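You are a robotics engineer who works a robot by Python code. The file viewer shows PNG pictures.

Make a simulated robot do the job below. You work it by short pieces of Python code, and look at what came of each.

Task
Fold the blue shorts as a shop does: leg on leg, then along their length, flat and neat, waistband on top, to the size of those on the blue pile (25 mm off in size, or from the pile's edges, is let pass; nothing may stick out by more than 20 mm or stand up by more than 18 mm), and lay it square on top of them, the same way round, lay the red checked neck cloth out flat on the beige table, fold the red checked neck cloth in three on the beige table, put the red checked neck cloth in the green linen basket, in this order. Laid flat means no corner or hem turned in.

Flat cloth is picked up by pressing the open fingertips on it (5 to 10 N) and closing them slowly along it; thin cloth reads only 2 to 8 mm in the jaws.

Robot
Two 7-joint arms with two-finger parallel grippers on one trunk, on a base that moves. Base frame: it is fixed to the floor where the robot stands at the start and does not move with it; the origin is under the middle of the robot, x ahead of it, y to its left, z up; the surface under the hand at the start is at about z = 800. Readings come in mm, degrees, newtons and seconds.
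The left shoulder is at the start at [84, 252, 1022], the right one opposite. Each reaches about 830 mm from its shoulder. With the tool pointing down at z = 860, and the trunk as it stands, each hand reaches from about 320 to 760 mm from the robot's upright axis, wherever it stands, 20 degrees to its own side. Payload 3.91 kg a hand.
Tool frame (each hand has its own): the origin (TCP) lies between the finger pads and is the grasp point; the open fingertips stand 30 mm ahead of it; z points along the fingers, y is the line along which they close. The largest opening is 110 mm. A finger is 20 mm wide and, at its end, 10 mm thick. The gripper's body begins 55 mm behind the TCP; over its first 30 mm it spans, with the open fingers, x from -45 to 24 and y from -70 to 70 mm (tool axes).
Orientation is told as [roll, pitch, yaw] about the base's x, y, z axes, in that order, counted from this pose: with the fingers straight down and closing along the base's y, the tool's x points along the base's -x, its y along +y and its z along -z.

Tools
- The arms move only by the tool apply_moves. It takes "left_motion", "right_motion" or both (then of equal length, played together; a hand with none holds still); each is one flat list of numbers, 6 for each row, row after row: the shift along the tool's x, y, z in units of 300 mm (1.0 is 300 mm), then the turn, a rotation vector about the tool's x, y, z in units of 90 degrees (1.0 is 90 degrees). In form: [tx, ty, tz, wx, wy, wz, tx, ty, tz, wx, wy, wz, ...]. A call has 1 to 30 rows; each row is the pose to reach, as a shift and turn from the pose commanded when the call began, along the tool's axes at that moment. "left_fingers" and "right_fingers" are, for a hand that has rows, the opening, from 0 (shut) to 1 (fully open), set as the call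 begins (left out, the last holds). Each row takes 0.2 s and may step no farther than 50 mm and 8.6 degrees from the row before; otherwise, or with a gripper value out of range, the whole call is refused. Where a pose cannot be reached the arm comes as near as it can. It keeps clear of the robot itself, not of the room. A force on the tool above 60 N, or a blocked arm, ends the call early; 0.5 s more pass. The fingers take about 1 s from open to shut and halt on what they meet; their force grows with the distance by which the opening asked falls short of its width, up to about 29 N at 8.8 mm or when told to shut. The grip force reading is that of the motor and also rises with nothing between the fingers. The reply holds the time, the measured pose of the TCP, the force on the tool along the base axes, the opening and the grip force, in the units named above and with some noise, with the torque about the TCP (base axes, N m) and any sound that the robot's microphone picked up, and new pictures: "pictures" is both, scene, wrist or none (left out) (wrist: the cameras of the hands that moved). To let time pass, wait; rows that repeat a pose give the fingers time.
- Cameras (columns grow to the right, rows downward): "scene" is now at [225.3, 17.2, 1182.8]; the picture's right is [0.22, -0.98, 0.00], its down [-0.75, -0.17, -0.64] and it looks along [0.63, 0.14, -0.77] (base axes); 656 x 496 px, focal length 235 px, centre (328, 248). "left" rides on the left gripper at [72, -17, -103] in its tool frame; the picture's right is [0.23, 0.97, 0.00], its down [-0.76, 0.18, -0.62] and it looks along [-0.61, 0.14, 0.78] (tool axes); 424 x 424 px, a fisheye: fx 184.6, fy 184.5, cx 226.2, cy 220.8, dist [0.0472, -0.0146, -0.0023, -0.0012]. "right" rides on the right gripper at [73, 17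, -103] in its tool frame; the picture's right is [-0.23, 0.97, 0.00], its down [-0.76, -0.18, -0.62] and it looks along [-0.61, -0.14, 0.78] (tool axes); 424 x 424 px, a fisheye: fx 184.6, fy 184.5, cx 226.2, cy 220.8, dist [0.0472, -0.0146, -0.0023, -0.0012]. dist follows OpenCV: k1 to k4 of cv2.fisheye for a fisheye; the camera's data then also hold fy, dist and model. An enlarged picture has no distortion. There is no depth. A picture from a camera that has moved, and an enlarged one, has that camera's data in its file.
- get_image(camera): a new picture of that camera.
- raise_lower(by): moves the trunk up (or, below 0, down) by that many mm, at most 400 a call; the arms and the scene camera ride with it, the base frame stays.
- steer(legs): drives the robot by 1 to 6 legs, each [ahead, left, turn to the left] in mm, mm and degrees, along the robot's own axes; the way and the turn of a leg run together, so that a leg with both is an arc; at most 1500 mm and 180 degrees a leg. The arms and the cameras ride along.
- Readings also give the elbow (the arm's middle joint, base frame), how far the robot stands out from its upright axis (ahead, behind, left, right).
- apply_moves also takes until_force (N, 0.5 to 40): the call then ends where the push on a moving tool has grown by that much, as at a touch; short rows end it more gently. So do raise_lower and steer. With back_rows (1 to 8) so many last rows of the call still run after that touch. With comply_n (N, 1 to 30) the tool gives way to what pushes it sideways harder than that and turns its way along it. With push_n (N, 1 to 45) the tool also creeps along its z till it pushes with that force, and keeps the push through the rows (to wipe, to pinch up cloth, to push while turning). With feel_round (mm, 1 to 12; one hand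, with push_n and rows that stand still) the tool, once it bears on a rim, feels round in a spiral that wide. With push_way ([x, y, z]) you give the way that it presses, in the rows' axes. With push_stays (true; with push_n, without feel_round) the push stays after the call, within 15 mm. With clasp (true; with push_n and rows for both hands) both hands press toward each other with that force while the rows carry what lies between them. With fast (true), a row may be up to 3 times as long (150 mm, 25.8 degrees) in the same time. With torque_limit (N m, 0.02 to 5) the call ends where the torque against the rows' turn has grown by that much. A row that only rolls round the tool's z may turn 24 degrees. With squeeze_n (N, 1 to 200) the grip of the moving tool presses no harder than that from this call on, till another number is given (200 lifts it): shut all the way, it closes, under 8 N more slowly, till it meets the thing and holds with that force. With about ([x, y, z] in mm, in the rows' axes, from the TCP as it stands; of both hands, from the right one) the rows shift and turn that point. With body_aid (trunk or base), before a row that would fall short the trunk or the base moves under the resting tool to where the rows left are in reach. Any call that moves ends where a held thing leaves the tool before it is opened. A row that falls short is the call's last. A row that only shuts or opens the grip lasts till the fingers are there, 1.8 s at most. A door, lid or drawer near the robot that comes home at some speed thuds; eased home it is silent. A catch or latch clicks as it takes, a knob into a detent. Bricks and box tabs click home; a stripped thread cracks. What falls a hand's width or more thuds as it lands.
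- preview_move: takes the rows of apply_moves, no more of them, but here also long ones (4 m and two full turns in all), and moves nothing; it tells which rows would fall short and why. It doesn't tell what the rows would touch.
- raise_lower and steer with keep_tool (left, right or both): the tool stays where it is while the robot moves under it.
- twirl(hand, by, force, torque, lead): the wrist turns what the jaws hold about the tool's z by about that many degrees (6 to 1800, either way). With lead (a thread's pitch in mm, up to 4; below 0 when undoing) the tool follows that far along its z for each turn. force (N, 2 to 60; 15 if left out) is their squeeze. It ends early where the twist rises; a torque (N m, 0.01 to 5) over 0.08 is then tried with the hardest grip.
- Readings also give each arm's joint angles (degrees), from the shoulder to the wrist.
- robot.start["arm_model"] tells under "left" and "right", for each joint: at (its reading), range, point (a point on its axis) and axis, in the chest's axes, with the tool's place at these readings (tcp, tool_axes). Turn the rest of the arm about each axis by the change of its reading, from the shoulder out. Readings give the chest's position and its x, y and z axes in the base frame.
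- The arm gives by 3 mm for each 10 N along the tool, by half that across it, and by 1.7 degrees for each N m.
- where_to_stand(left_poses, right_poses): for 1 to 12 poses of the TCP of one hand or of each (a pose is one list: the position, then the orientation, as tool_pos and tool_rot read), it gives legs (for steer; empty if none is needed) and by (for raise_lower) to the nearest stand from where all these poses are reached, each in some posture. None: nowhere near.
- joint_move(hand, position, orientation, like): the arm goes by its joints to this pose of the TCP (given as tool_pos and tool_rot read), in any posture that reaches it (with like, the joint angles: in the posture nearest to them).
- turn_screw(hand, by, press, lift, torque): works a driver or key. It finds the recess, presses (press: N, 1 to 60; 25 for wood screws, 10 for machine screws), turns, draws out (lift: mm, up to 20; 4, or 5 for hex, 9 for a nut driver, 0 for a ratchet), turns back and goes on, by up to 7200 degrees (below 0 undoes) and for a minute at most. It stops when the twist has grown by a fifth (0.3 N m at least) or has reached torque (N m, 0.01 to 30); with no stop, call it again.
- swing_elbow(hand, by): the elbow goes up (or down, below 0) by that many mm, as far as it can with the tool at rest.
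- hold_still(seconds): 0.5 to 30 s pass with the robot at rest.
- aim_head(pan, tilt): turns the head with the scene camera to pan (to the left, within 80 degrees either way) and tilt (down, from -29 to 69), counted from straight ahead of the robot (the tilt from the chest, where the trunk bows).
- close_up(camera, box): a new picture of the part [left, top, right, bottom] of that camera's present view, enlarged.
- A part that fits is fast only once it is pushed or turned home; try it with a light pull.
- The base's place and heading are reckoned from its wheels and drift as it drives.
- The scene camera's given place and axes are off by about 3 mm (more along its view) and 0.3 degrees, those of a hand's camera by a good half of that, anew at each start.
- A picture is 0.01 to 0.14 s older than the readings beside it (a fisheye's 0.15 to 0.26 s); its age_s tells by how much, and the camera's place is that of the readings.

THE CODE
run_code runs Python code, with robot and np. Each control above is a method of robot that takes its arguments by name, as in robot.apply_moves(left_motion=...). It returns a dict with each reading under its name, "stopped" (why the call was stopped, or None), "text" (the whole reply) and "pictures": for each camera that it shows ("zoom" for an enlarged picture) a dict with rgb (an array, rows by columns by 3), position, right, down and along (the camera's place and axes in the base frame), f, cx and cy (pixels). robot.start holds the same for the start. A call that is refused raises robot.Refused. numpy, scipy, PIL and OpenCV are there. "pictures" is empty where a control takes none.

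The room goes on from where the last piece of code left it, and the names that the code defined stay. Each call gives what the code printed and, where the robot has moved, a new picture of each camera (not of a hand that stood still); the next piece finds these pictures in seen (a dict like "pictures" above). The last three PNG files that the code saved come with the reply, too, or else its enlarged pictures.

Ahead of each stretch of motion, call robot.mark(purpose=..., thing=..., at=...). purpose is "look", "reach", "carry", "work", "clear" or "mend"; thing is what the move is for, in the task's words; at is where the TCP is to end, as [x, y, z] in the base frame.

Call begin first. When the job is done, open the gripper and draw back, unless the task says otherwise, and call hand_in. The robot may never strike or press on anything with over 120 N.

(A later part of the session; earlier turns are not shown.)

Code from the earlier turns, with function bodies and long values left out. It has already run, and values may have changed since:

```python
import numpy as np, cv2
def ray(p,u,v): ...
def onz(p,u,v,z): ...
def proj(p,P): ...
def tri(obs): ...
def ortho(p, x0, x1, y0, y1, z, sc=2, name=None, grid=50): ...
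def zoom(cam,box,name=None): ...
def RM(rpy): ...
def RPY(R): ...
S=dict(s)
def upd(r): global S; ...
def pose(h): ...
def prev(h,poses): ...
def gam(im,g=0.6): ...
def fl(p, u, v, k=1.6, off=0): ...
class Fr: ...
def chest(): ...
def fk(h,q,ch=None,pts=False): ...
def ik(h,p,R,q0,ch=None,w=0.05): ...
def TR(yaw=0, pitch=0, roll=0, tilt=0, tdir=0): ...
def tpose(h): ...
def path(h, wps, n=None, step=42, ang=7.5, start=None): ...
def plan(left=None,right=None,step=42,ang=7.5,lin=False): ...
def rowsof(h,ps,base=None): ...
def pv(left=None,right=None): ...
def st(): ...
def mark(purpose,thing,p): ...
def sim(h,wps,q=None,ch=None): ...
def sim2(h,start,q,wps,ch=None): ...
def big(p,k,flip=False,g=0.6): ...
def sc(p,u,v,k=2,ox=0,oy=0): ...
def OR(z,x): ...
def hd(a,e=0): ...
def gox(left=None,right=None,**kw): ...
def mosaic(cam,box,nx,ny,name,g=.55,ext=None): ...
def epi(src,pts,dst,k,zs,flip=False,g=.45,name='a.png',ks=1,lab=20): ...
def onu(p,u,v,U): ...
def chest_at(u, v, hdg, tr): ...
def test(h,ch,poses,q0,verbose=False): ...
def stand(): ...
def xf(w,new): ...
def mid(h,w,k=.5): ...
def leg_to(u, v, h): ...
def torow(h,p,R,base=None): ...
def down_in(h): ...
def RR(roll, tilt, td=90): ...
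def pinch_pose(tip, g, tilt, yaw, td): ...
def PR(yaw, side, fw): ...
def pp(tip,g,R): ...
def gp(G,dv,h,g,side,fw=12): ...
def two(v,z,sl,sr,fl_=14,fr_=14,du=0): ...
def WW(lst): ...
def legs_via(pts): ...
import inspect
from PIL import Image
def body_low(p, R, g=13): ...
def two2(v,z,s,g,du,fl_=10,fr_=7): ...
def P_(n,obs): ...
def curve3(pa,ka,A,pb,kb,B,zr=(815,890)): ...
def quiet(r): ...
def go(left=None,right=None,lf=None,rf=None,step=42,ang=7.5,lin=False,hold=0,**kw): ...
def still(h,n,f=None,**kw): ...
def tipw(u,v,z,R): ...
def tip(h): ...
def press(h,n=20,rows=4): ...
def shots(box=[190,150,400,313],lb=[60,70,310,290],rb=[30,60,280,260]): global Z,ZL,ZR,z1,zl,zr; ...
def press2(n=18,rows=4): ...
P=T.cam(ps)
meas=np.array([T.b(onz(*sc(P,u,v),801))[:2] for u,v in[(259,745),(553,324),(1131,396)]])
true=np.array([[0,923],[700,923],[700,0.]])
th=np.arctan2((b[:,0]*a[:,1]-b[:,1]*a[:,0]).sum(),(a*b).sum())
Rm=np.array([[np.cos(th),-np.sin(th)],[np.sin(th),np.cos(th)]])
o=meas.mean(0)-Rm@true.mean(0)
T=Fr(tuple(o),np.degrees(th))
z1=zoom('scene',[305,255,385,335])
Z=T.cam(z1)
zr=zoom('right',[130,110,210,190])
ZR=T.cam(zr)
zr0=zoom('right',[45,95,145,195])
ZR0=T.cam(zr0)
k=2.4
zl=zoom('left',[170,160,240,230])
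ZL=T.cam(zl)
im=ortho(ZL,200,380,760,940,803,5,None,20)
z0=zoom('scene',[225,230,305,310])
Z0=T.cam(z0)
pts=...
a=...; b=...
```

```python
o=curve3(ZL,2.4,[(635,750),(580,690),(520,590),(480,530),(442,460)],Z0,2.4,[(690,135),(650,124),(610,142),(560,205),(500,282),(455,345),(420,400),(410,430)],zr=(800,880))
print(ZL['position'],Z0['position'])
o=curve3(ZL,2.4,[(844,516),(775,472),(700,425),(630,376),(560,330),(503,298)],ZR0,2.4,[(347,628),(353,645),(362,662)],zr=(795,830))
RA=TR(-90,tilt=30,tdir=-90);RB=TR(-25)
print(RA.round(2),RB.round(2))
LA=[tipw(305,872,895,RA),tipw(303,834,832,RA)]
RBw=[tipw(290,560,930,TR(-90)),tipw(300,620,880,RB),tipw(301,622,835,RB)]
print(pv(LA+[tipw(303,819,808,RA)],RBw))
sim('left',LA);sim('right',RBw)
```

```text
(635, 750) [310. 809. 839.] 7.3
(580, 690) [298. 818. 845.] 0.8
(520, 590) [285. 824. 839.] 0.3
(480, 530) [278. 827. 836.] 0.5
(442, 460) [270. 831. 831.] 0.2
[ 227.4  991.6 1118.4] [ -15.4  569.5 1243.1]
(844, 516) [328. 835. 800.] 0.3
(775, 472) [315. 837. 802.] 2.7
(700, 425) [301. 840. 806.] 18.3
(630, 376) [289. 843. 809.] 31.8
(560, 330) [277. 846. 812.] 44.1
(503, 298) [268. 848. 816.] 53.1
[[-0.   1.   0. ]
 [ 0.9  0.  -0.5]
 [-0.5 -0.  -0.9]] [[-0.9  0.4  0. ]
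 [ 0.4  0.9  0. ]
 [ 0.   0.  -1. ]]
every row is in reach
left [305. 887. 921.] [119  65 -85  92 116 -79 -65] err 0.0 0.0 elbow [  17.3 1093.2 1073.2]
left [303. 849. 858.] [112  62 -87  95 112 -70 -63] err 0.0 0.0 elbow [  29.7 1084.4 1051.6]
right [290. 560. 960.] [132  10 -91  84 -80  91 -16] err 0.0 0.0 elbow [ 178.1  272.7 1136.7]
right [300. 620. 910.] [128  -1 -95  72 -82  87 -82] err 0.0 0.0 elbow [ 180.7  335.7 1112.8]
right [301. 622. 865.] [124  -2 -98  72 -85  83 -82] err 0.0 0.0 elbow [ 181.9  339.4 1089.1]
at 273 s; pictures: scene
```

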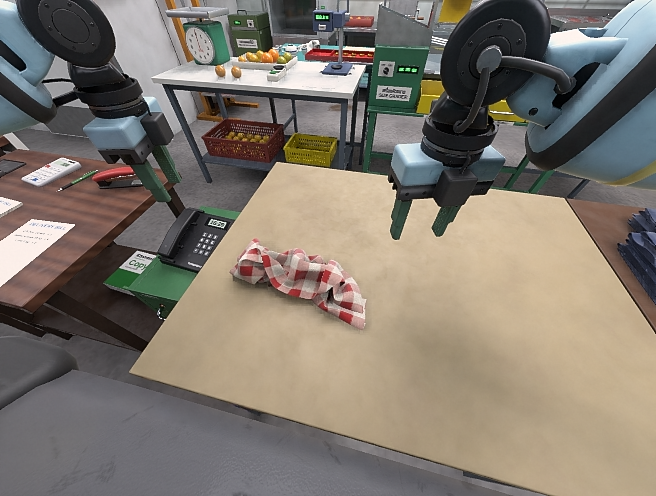

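```python
RA=TR(-90,tilt=25,tdir=-90);RB=TR(-25)
LA=[tipw(295,890,930,TR(-85,tilt=15,tdir=-90)),tipw(304,856,880,RA),tipw(304,840,848,RA)]
RBw=[tipw(290,560,935,TR(-90)),tipw(302,618,890,RB),tipw(302,622,860,RB)]
mark('reach','red checked neck cloth',[302,622,828])
gox(LA,RBw,lf=30,rf=35);st()
zl=zoom('left',[150,110,300,260]);ZL=T.cam(zl);zr=zoom('right',[150,110,300,260]);ZR=T.cam(zr)
Image.fromarray(np.hstack([big(zl,2,g=.8),big(zr,2,g=.8)])).save('w.png')
Image.fromarray(np.hstack([ortho(ZL,240,380,760,900,802,5,None,20),ortho(ZR,240,380,550,690,800,5,None,20)])).save('o.png')
```

```text
left [304.5 853.1 874.4] [ -0.1 -25.  -90.1] F [-0.4 -0.4  0.5] gap 30.1 0.0 q [115  61 -87  96 108 -74 -59] elb [  34.9 1082.7 1059.9]
right [301.5 622.9 890.6] [ -0.1   0.1 -24.8] F [ 0.4 -0.4 -0.1] gap 35.0 0.1 q [119  -1 -86  72 -93  93 -82] elb [ 182.8  338.8 1065.9]
t 277.7 robot [-225.1  553. ] 0.2 trunk [-342.0, 173.0] stopped None
at 278 s; pictures: scene, right, left, w.png, o.png
```

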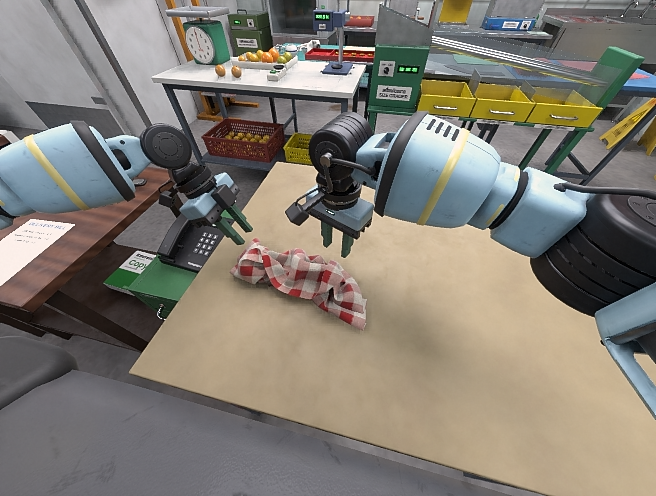

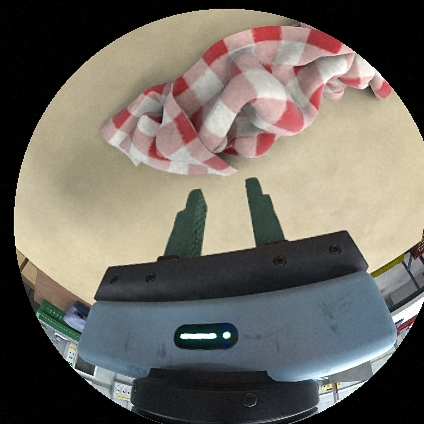

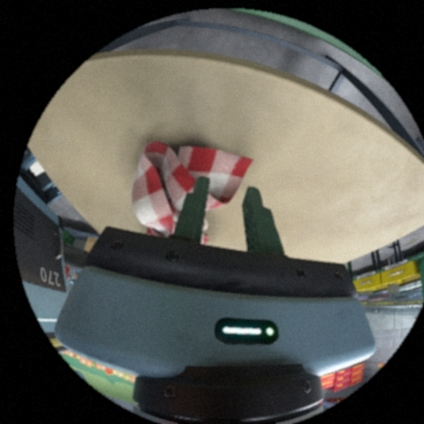

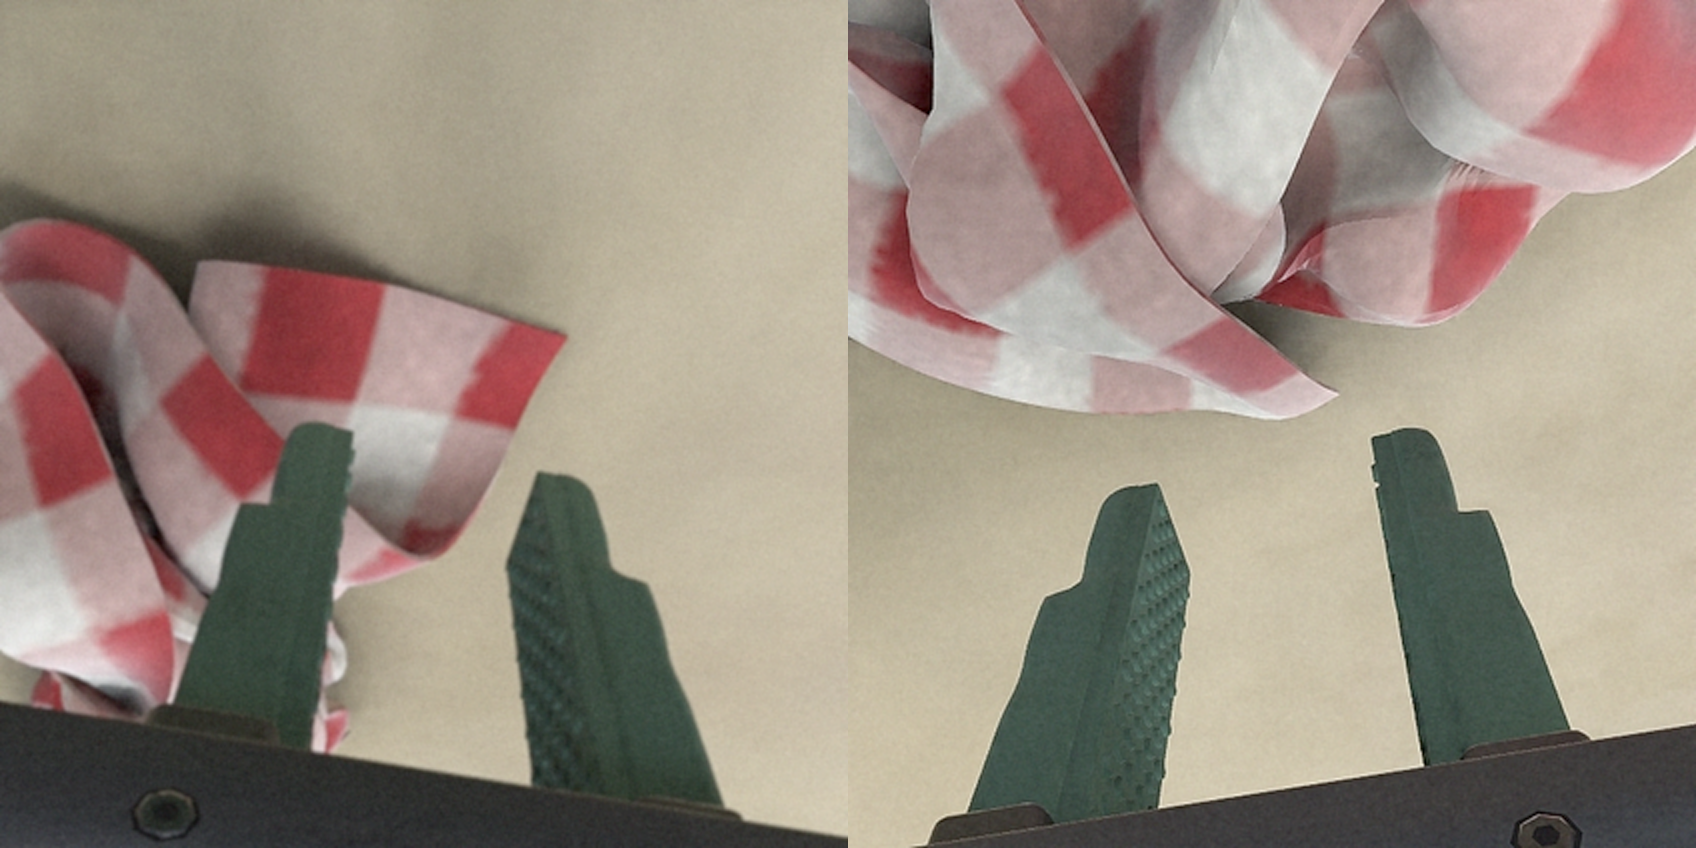

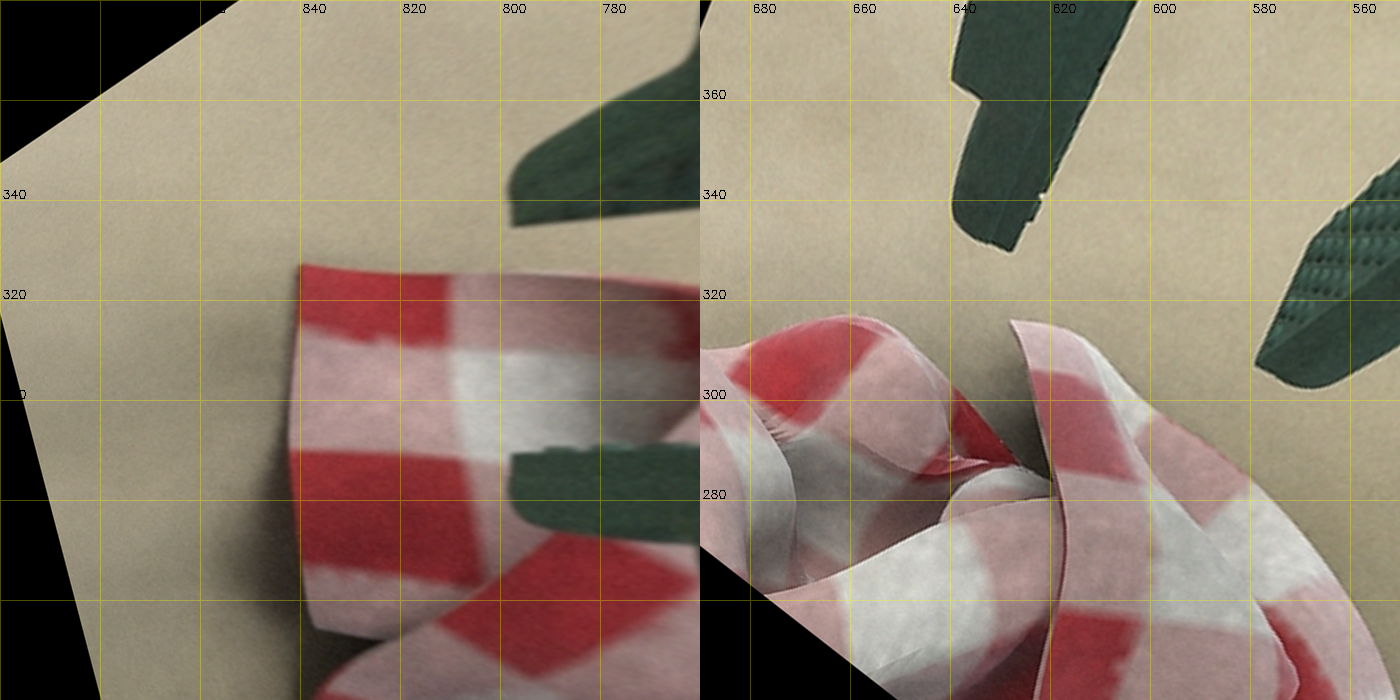

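```python
gox([tipw(304,829,825,RA),tipw(304,821,808,RA)],[tipw(302,624,825,RB),tipw(302,624,800,RB)],step=16)
def pushrows(hs,n,rows,f=None,**kw):
    a={}
    for h in hs:
        a[h+'_motion']=[0.]*6*rows
        if f is not None: a[h+'_fingers']=f/110
    r=upd(robot.apply_moves(**a,push_n=n,**kw));quiet(r)
    for h in hs: print(h,tip(h).round(1),np.round(np.array(S[h+'_wrist_force'])@T.R,1),'gap',S[h+'_finger_gap'],S[h+'_gripper_force'])
    return r
pushrows(['left','right'],6,4)
zl=zoom('left',[150,110,300,260]);zr=zoom('right',[150,110,300,260])
a=np.hstack([big(zl,1.6,g=.8),big(zr,1.6,g=.8)])
Image.fromarray(a).save('w.png')
```

```text
left [304.3 820.7 808.7] [-0.5  0.6  6.7] gap 30.1 0.0
right [301.7 623.6 797.9] [ 0.6 -0.1  6.8] gap 35.0 0.0
at 280 s; pictures: scene, right, left, w.png
```

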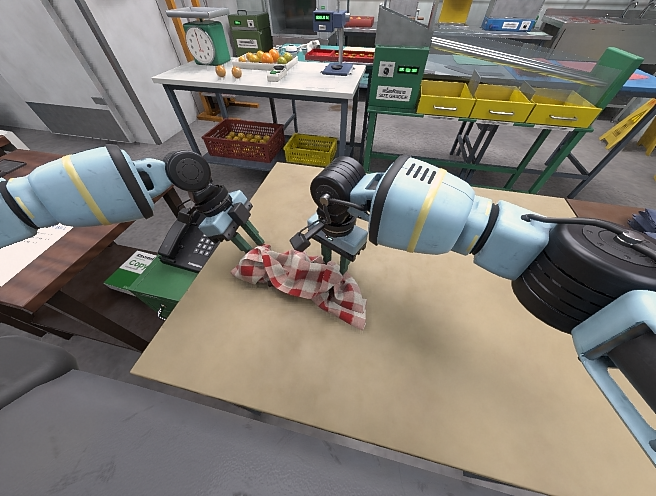

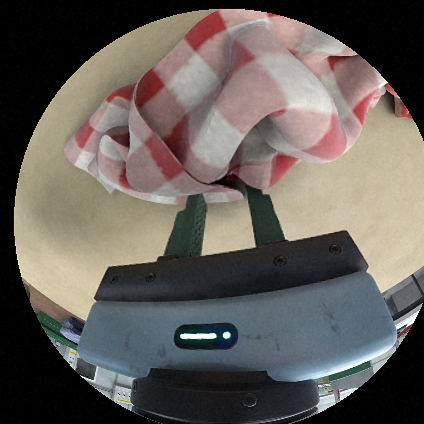

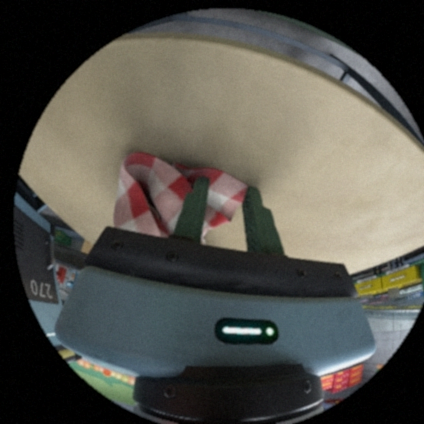

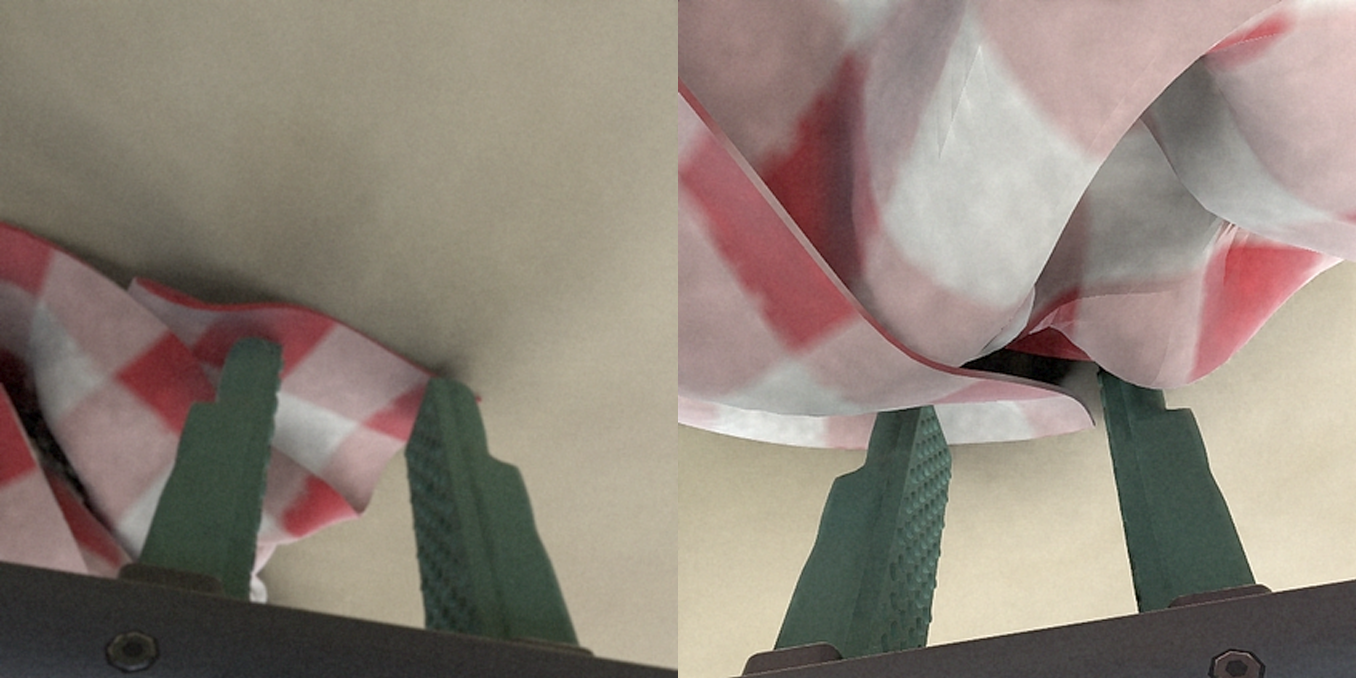

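```python
pushrows(['left','right'],6,7,f=0,squeeze_n=25)
mark('work','red checked neck cloth',[330,600,930])
gox([tipw(310,826,830,RA),tipw(325,826,890,TR(-90,tilt=12,tdir=-90))],[tipw(308,620,825,RB),tipw(328,590,890,TR(-55))],step=22);st()
zl=zoom('left',[120,60,330,270]);zr=zoom('right',[120,60,330,270])
Image.fromarray(np.hstack([big(zl,2,g=.8),big(zr,2,g=.8)])).save('w.png')
z1=zoom('scene',[200,180,400,340]);Z=T.cam(z1);Image.fromarray(big(z1,2,g=0.9)).save('z1.png')
```

```text
left [303.8 819.8 808.5] [-0.8  0.2  8.2] gap 0.0 1.8
right [301.7 623.3 797.9] [ 0.3 -0.9  4.9] gap 2.4 27.7
left [325.5 830.8 916.5] [ -0.1 -11.9 -90. ] F [-0.2 -0.5 -0.2] gap 0.0 0.1 q [124  52 -90  94 101 -84 -49] elb [  76.4 1050.4 1089. ]
right [328.1 589.8 916.8] [ -0.2   0.2 -55. ] F [0.4 0.1 0.2] gap 2.4 26.9 q [121   2 -84  70 -92  96 -57] elb [ 183.9  319.  1078. ]
t 289.0 robot [-225.1  553. ] 0.2 trunk [-342.0, 173.0] stopped None
at 289 s; pictures: scene, right, left, w.png, z1.png
```

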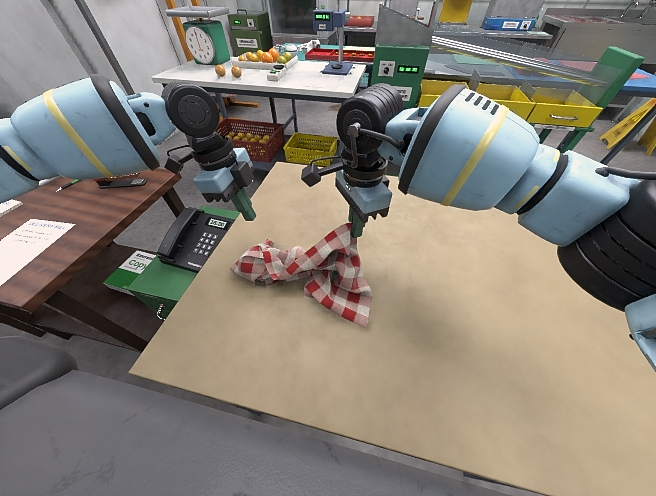

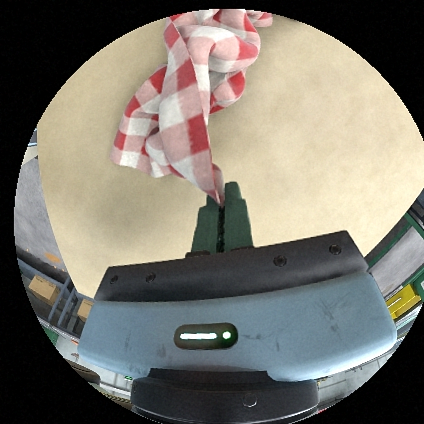

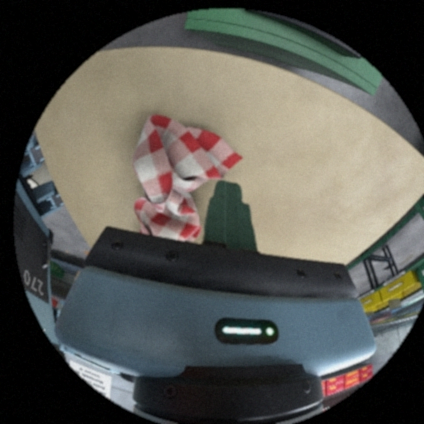

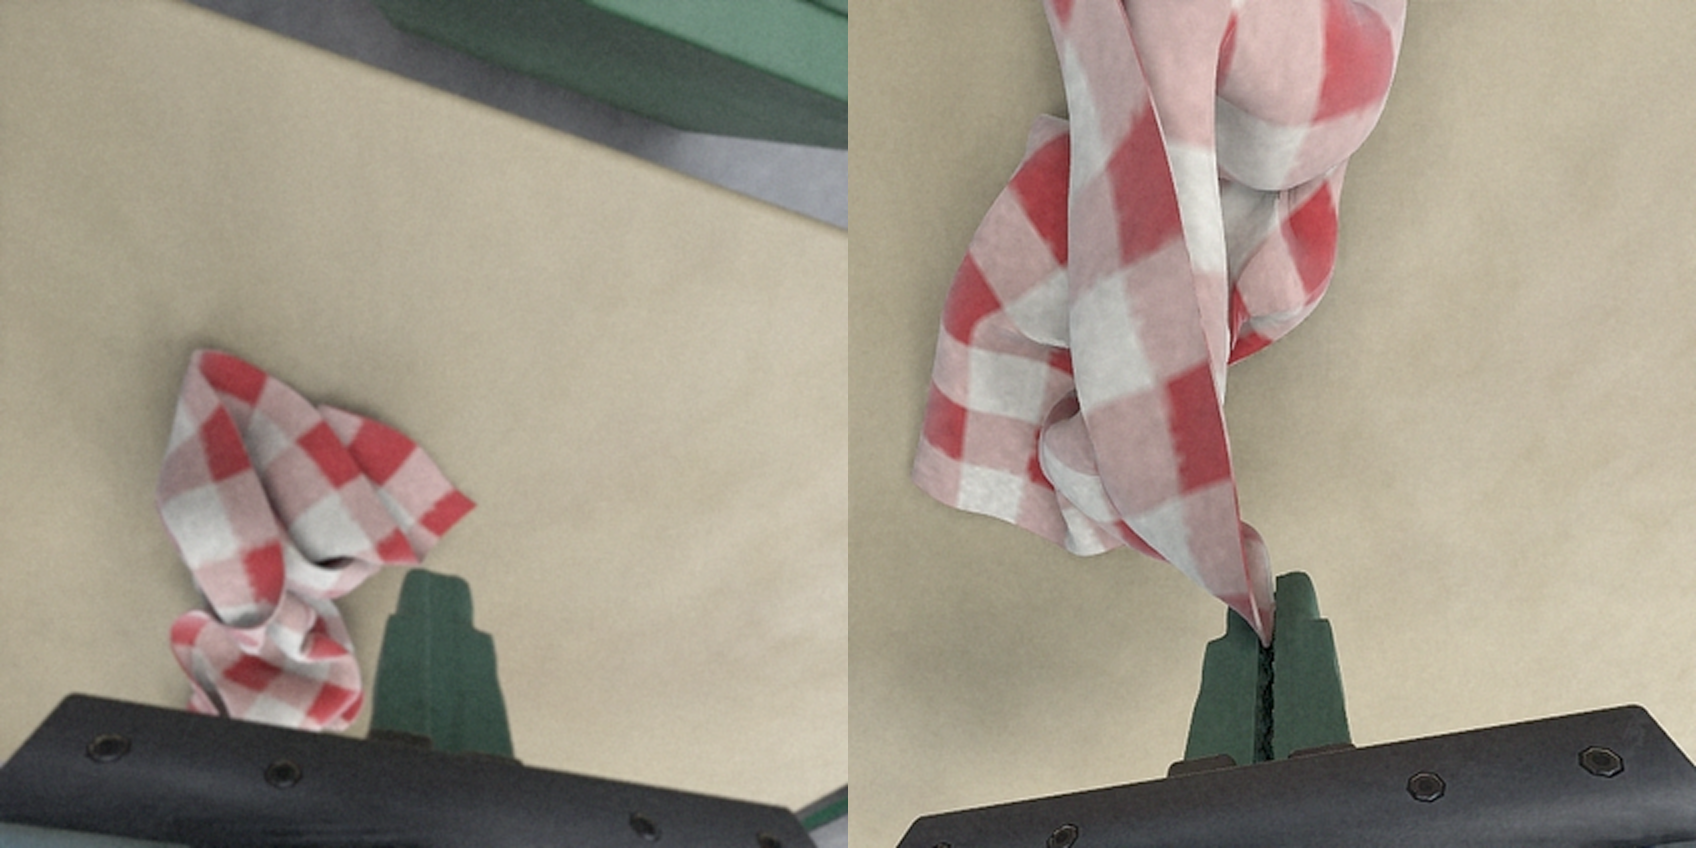

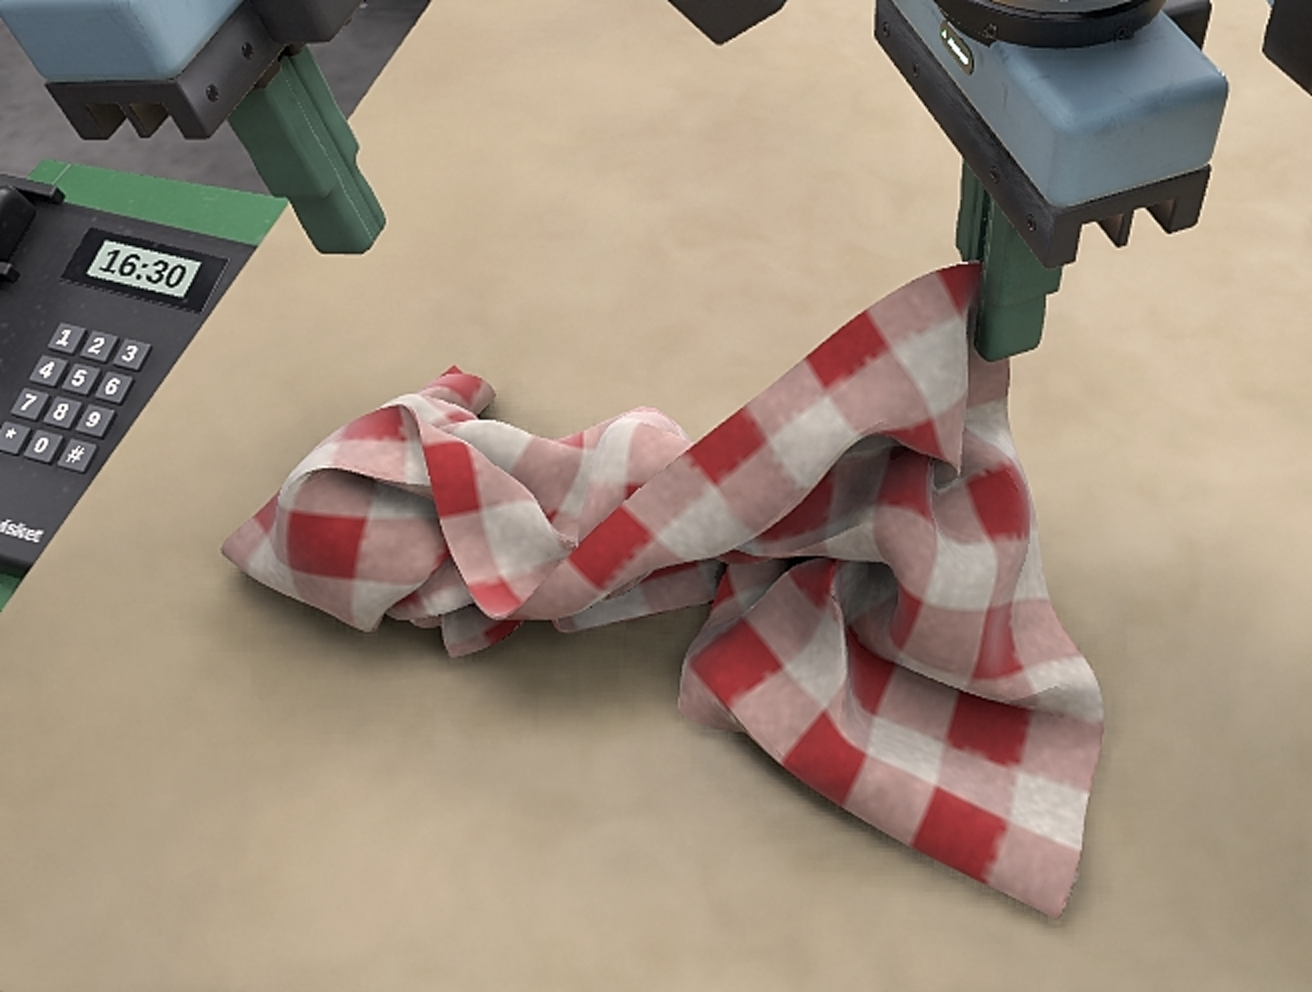

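```python
zl=zoom('left',[160,105,260,205]);ZL=T.cam(zl)
Image.fromarray(ortho(ZL,220,380,740,900,803,6,None,20)).save('o.png')
z0=zoom('scene',[235,222,305,275]);Z0=T.cam(z0);Image.fromarray(big(z0,2,g=0.8)).save('z0.png')
zr=zoom('right',[150,5,290,110]);ZR=T.cam(zr);Image.fromarray(big(zr,2.4,g=0.8)).save('zr.png')
print(ZL['position'],ZR['position'])
```

```text
[ 308.   923.5 1003.3] [ 300.8  658.5 1021.4]
at 289 s; pictures: o.png, z0.png, zr.png
```

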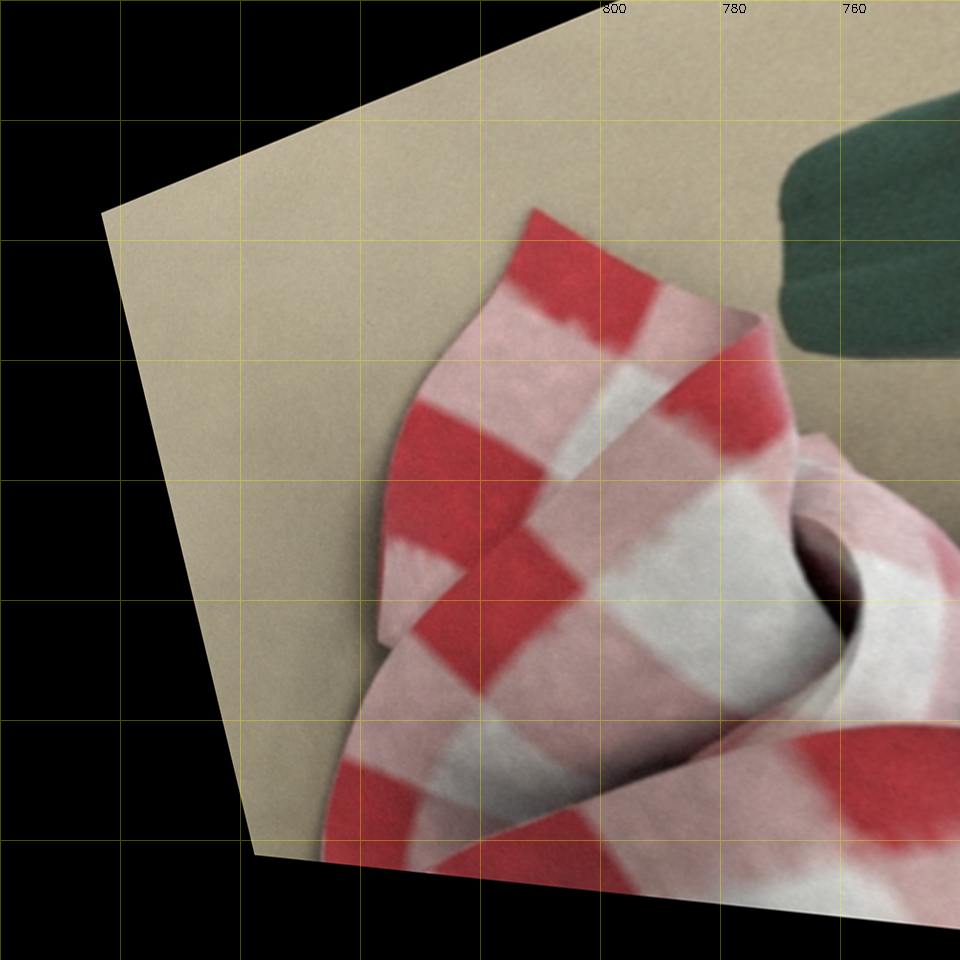

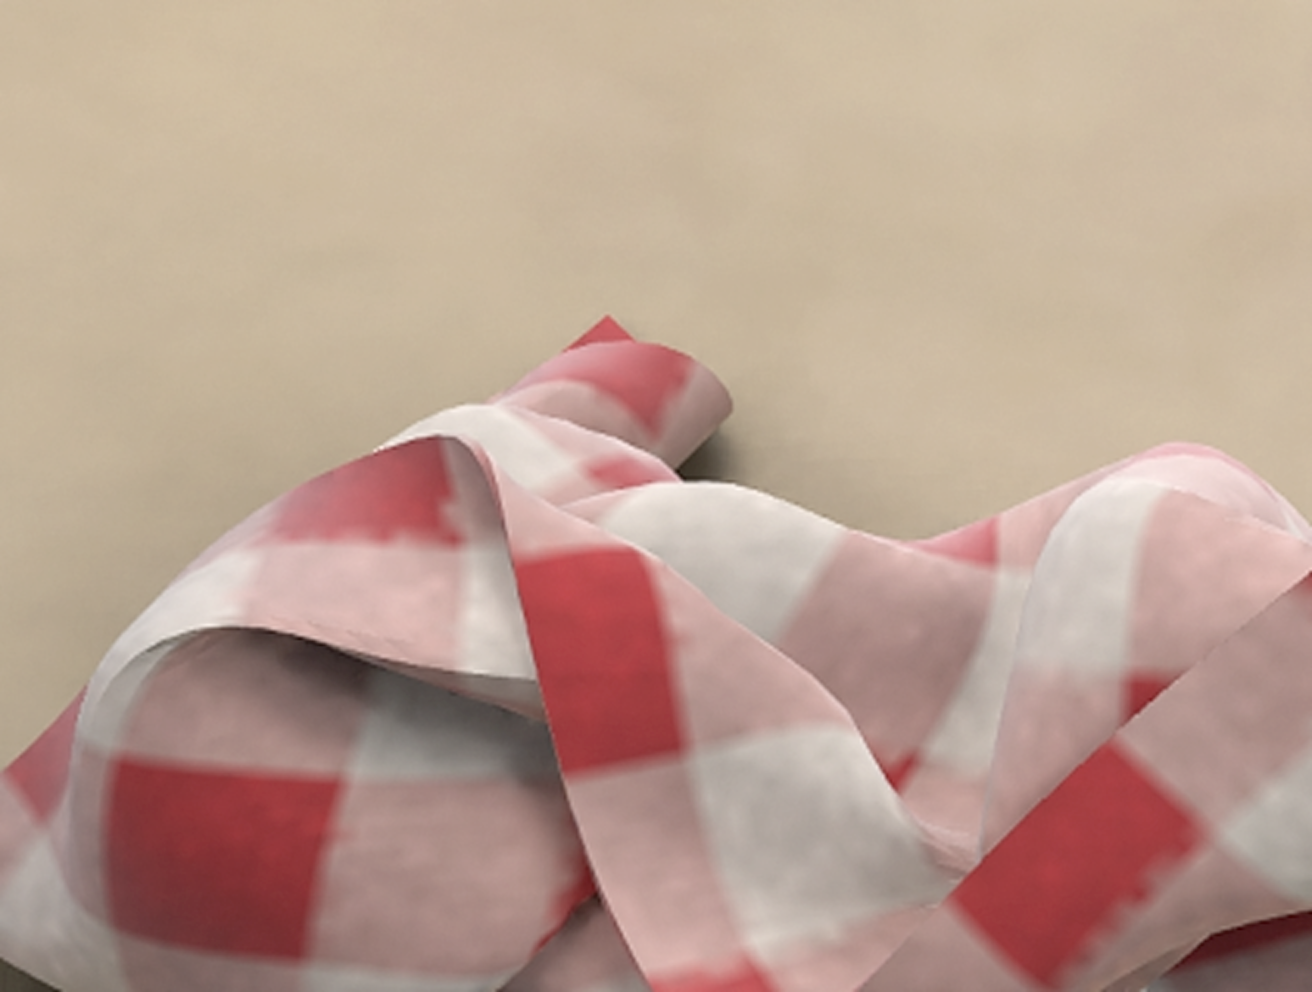

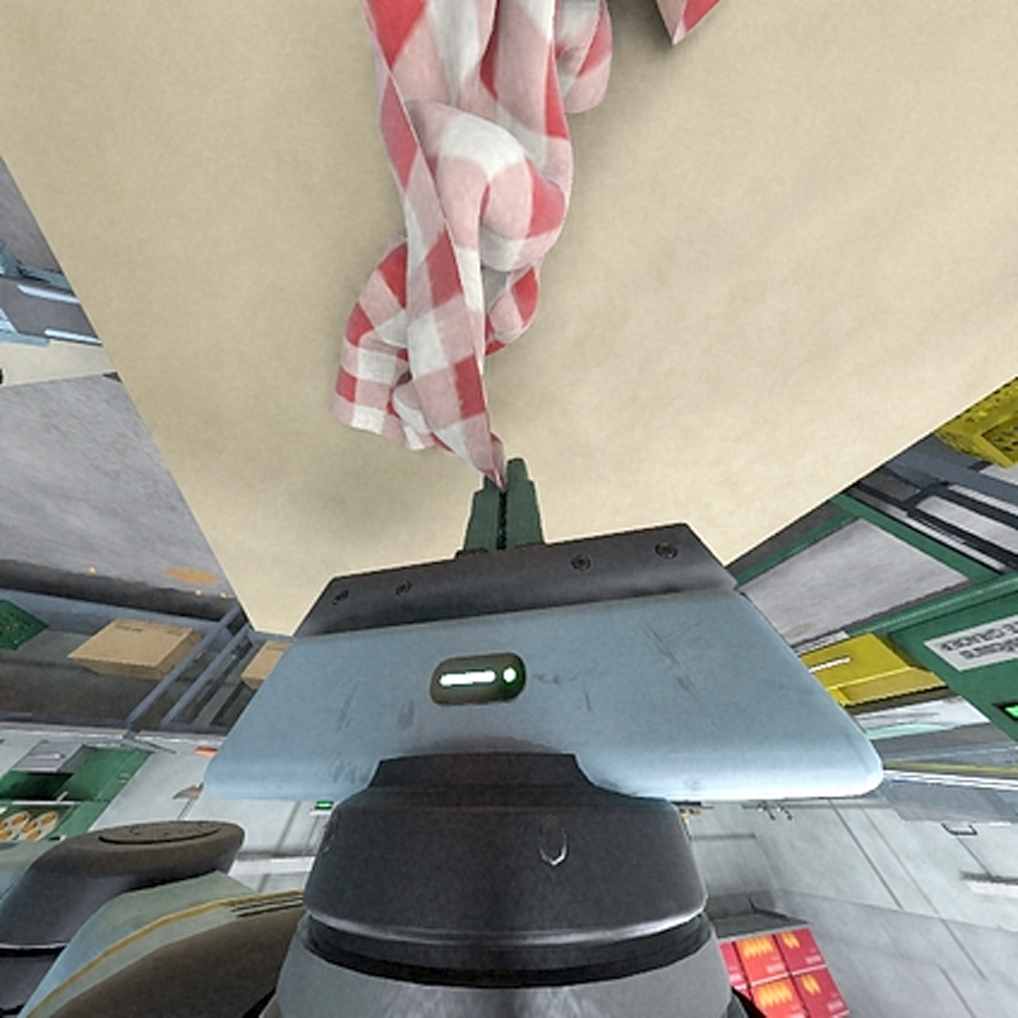

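```python
def orth_obs(p,u,v,z): 
    uv=proj(p,np.array([[u,v,z]],float))[0];return (p,uv[0],uv[1])
P_('A',[orth_obs(ZL,345.3,811,803),sc(Z0,608,316)])
P_('red3 inner corner',[orth_obs(ZL,303.5,778,803),sc(Z0,655,435)])
P_('red3 left',[orth_obs(ZL,312,791,803),sc(Z0,520,383)])
P_('red3 edge',[orth_obs(ZL,325,773,803),sc(Z0,660,345)])
P_('curl',[orth_obs(ZL,327,773,803),sc(Z0,733,402)])
zr=zoom('right',[270,10,350,90]);ZR=T.cam(zr);Image.fromarray(big(zr,2.4,g=0.8)).save('zr.png')
zl=zoom('left',[160,105,260,205]);Image.fromarray(big(zl,2.4,g=0.7)).save('zl.png')
```

```text
A [345. 810. 800.] [1.5 1.5]
red3 inner corner [306. 788. 819.] [3. 3.]
red3 left [311. 805. 823.] [0.4 0.4]
red3 edge [322. 789. 823.] [1.3 1.3]
curl [324. 782. 813.] [2. 2.]
at 289 s; pictures: zr.png, zl.png
```

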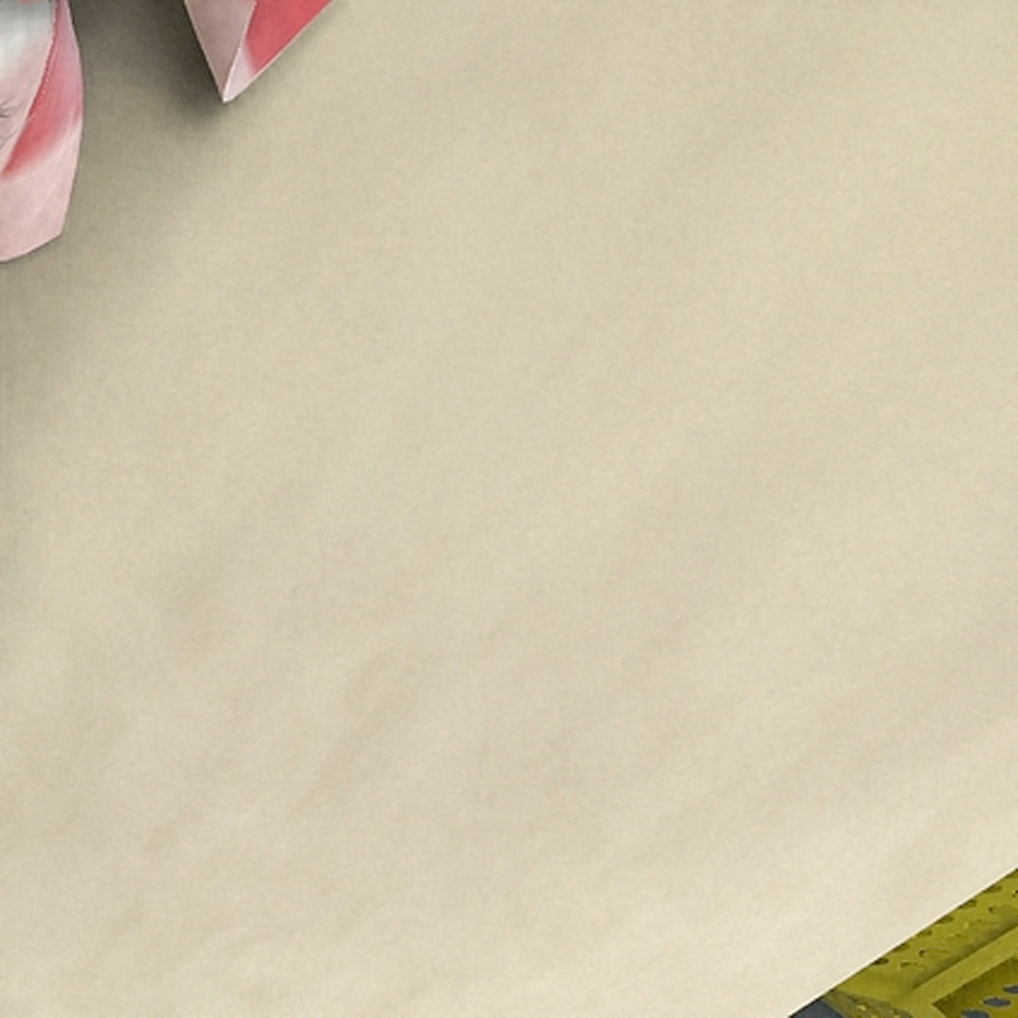

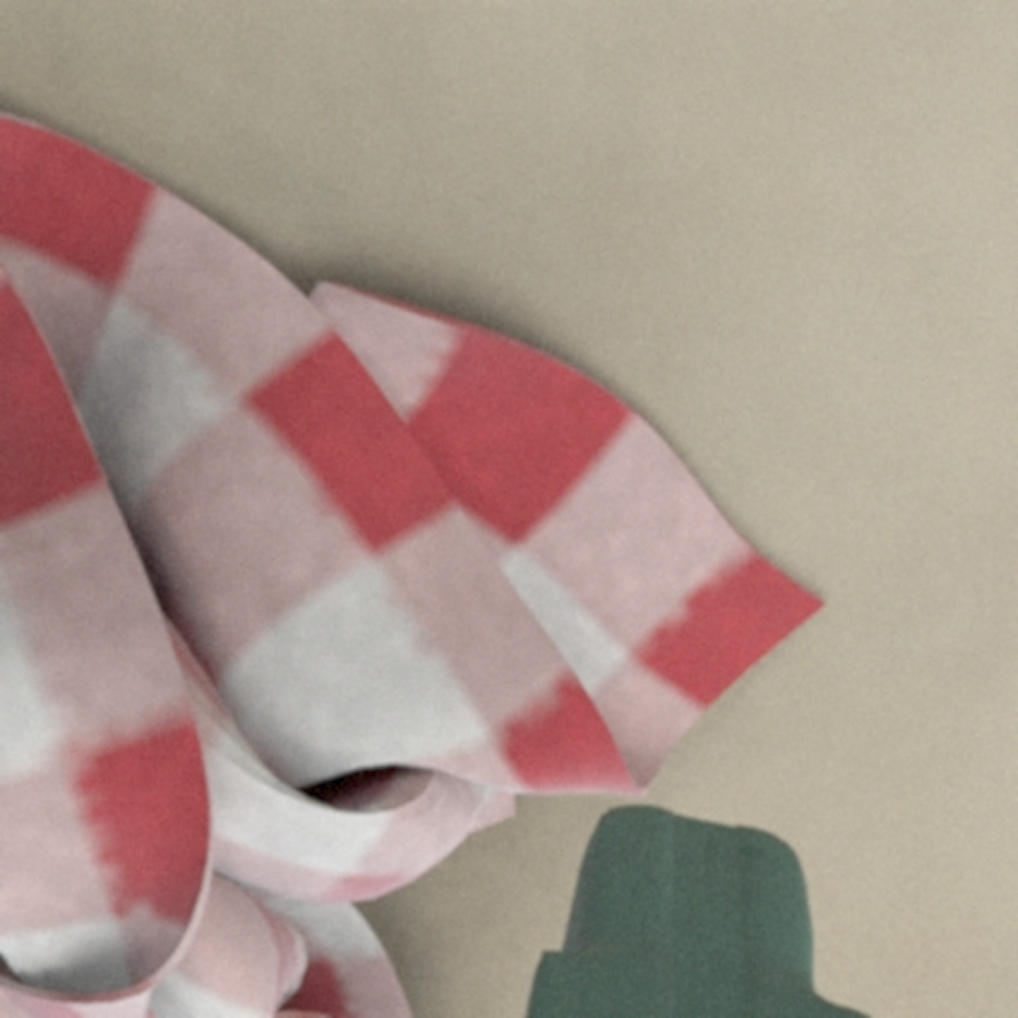

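```python
mark('mend','red checked neck cloth',[378,834,832])
RA=TR(-110)
gox([tipw(329,812,850,RA),tipw(328,809,805,RA)],None,step=30)
pushrows(['left'],4,3)
z=tip('left')[2]
r=go([tipw(378,834,z,RA)],None,step=12,push_n=4);print(tip('left'))
RA=TR(-100)
gox([tipw(376,836,820,RA),tipw(362,836,865,RA)],None,lf=38,step=25)
zl=zoom('left',[130,70,300,240]);ZL=T.cam(zl)
Image.fromarray(ortho(ZL,240,420,740,920,803,5,None,20)).save('o.png')
z0=zoom('scene',[225,205,325,290]);Z0=T.cam(z0);Image.fromarray(big(z0,2,g=0.8)).save('z0.png')
```

```text
left [327.8 809.1 803.8] [-0.6 -0.4  4.4] gap 0.0 0.0
[377.1 833.3 803.5]
at 294 s; pictures: scene, left, o.png, z0.png
```

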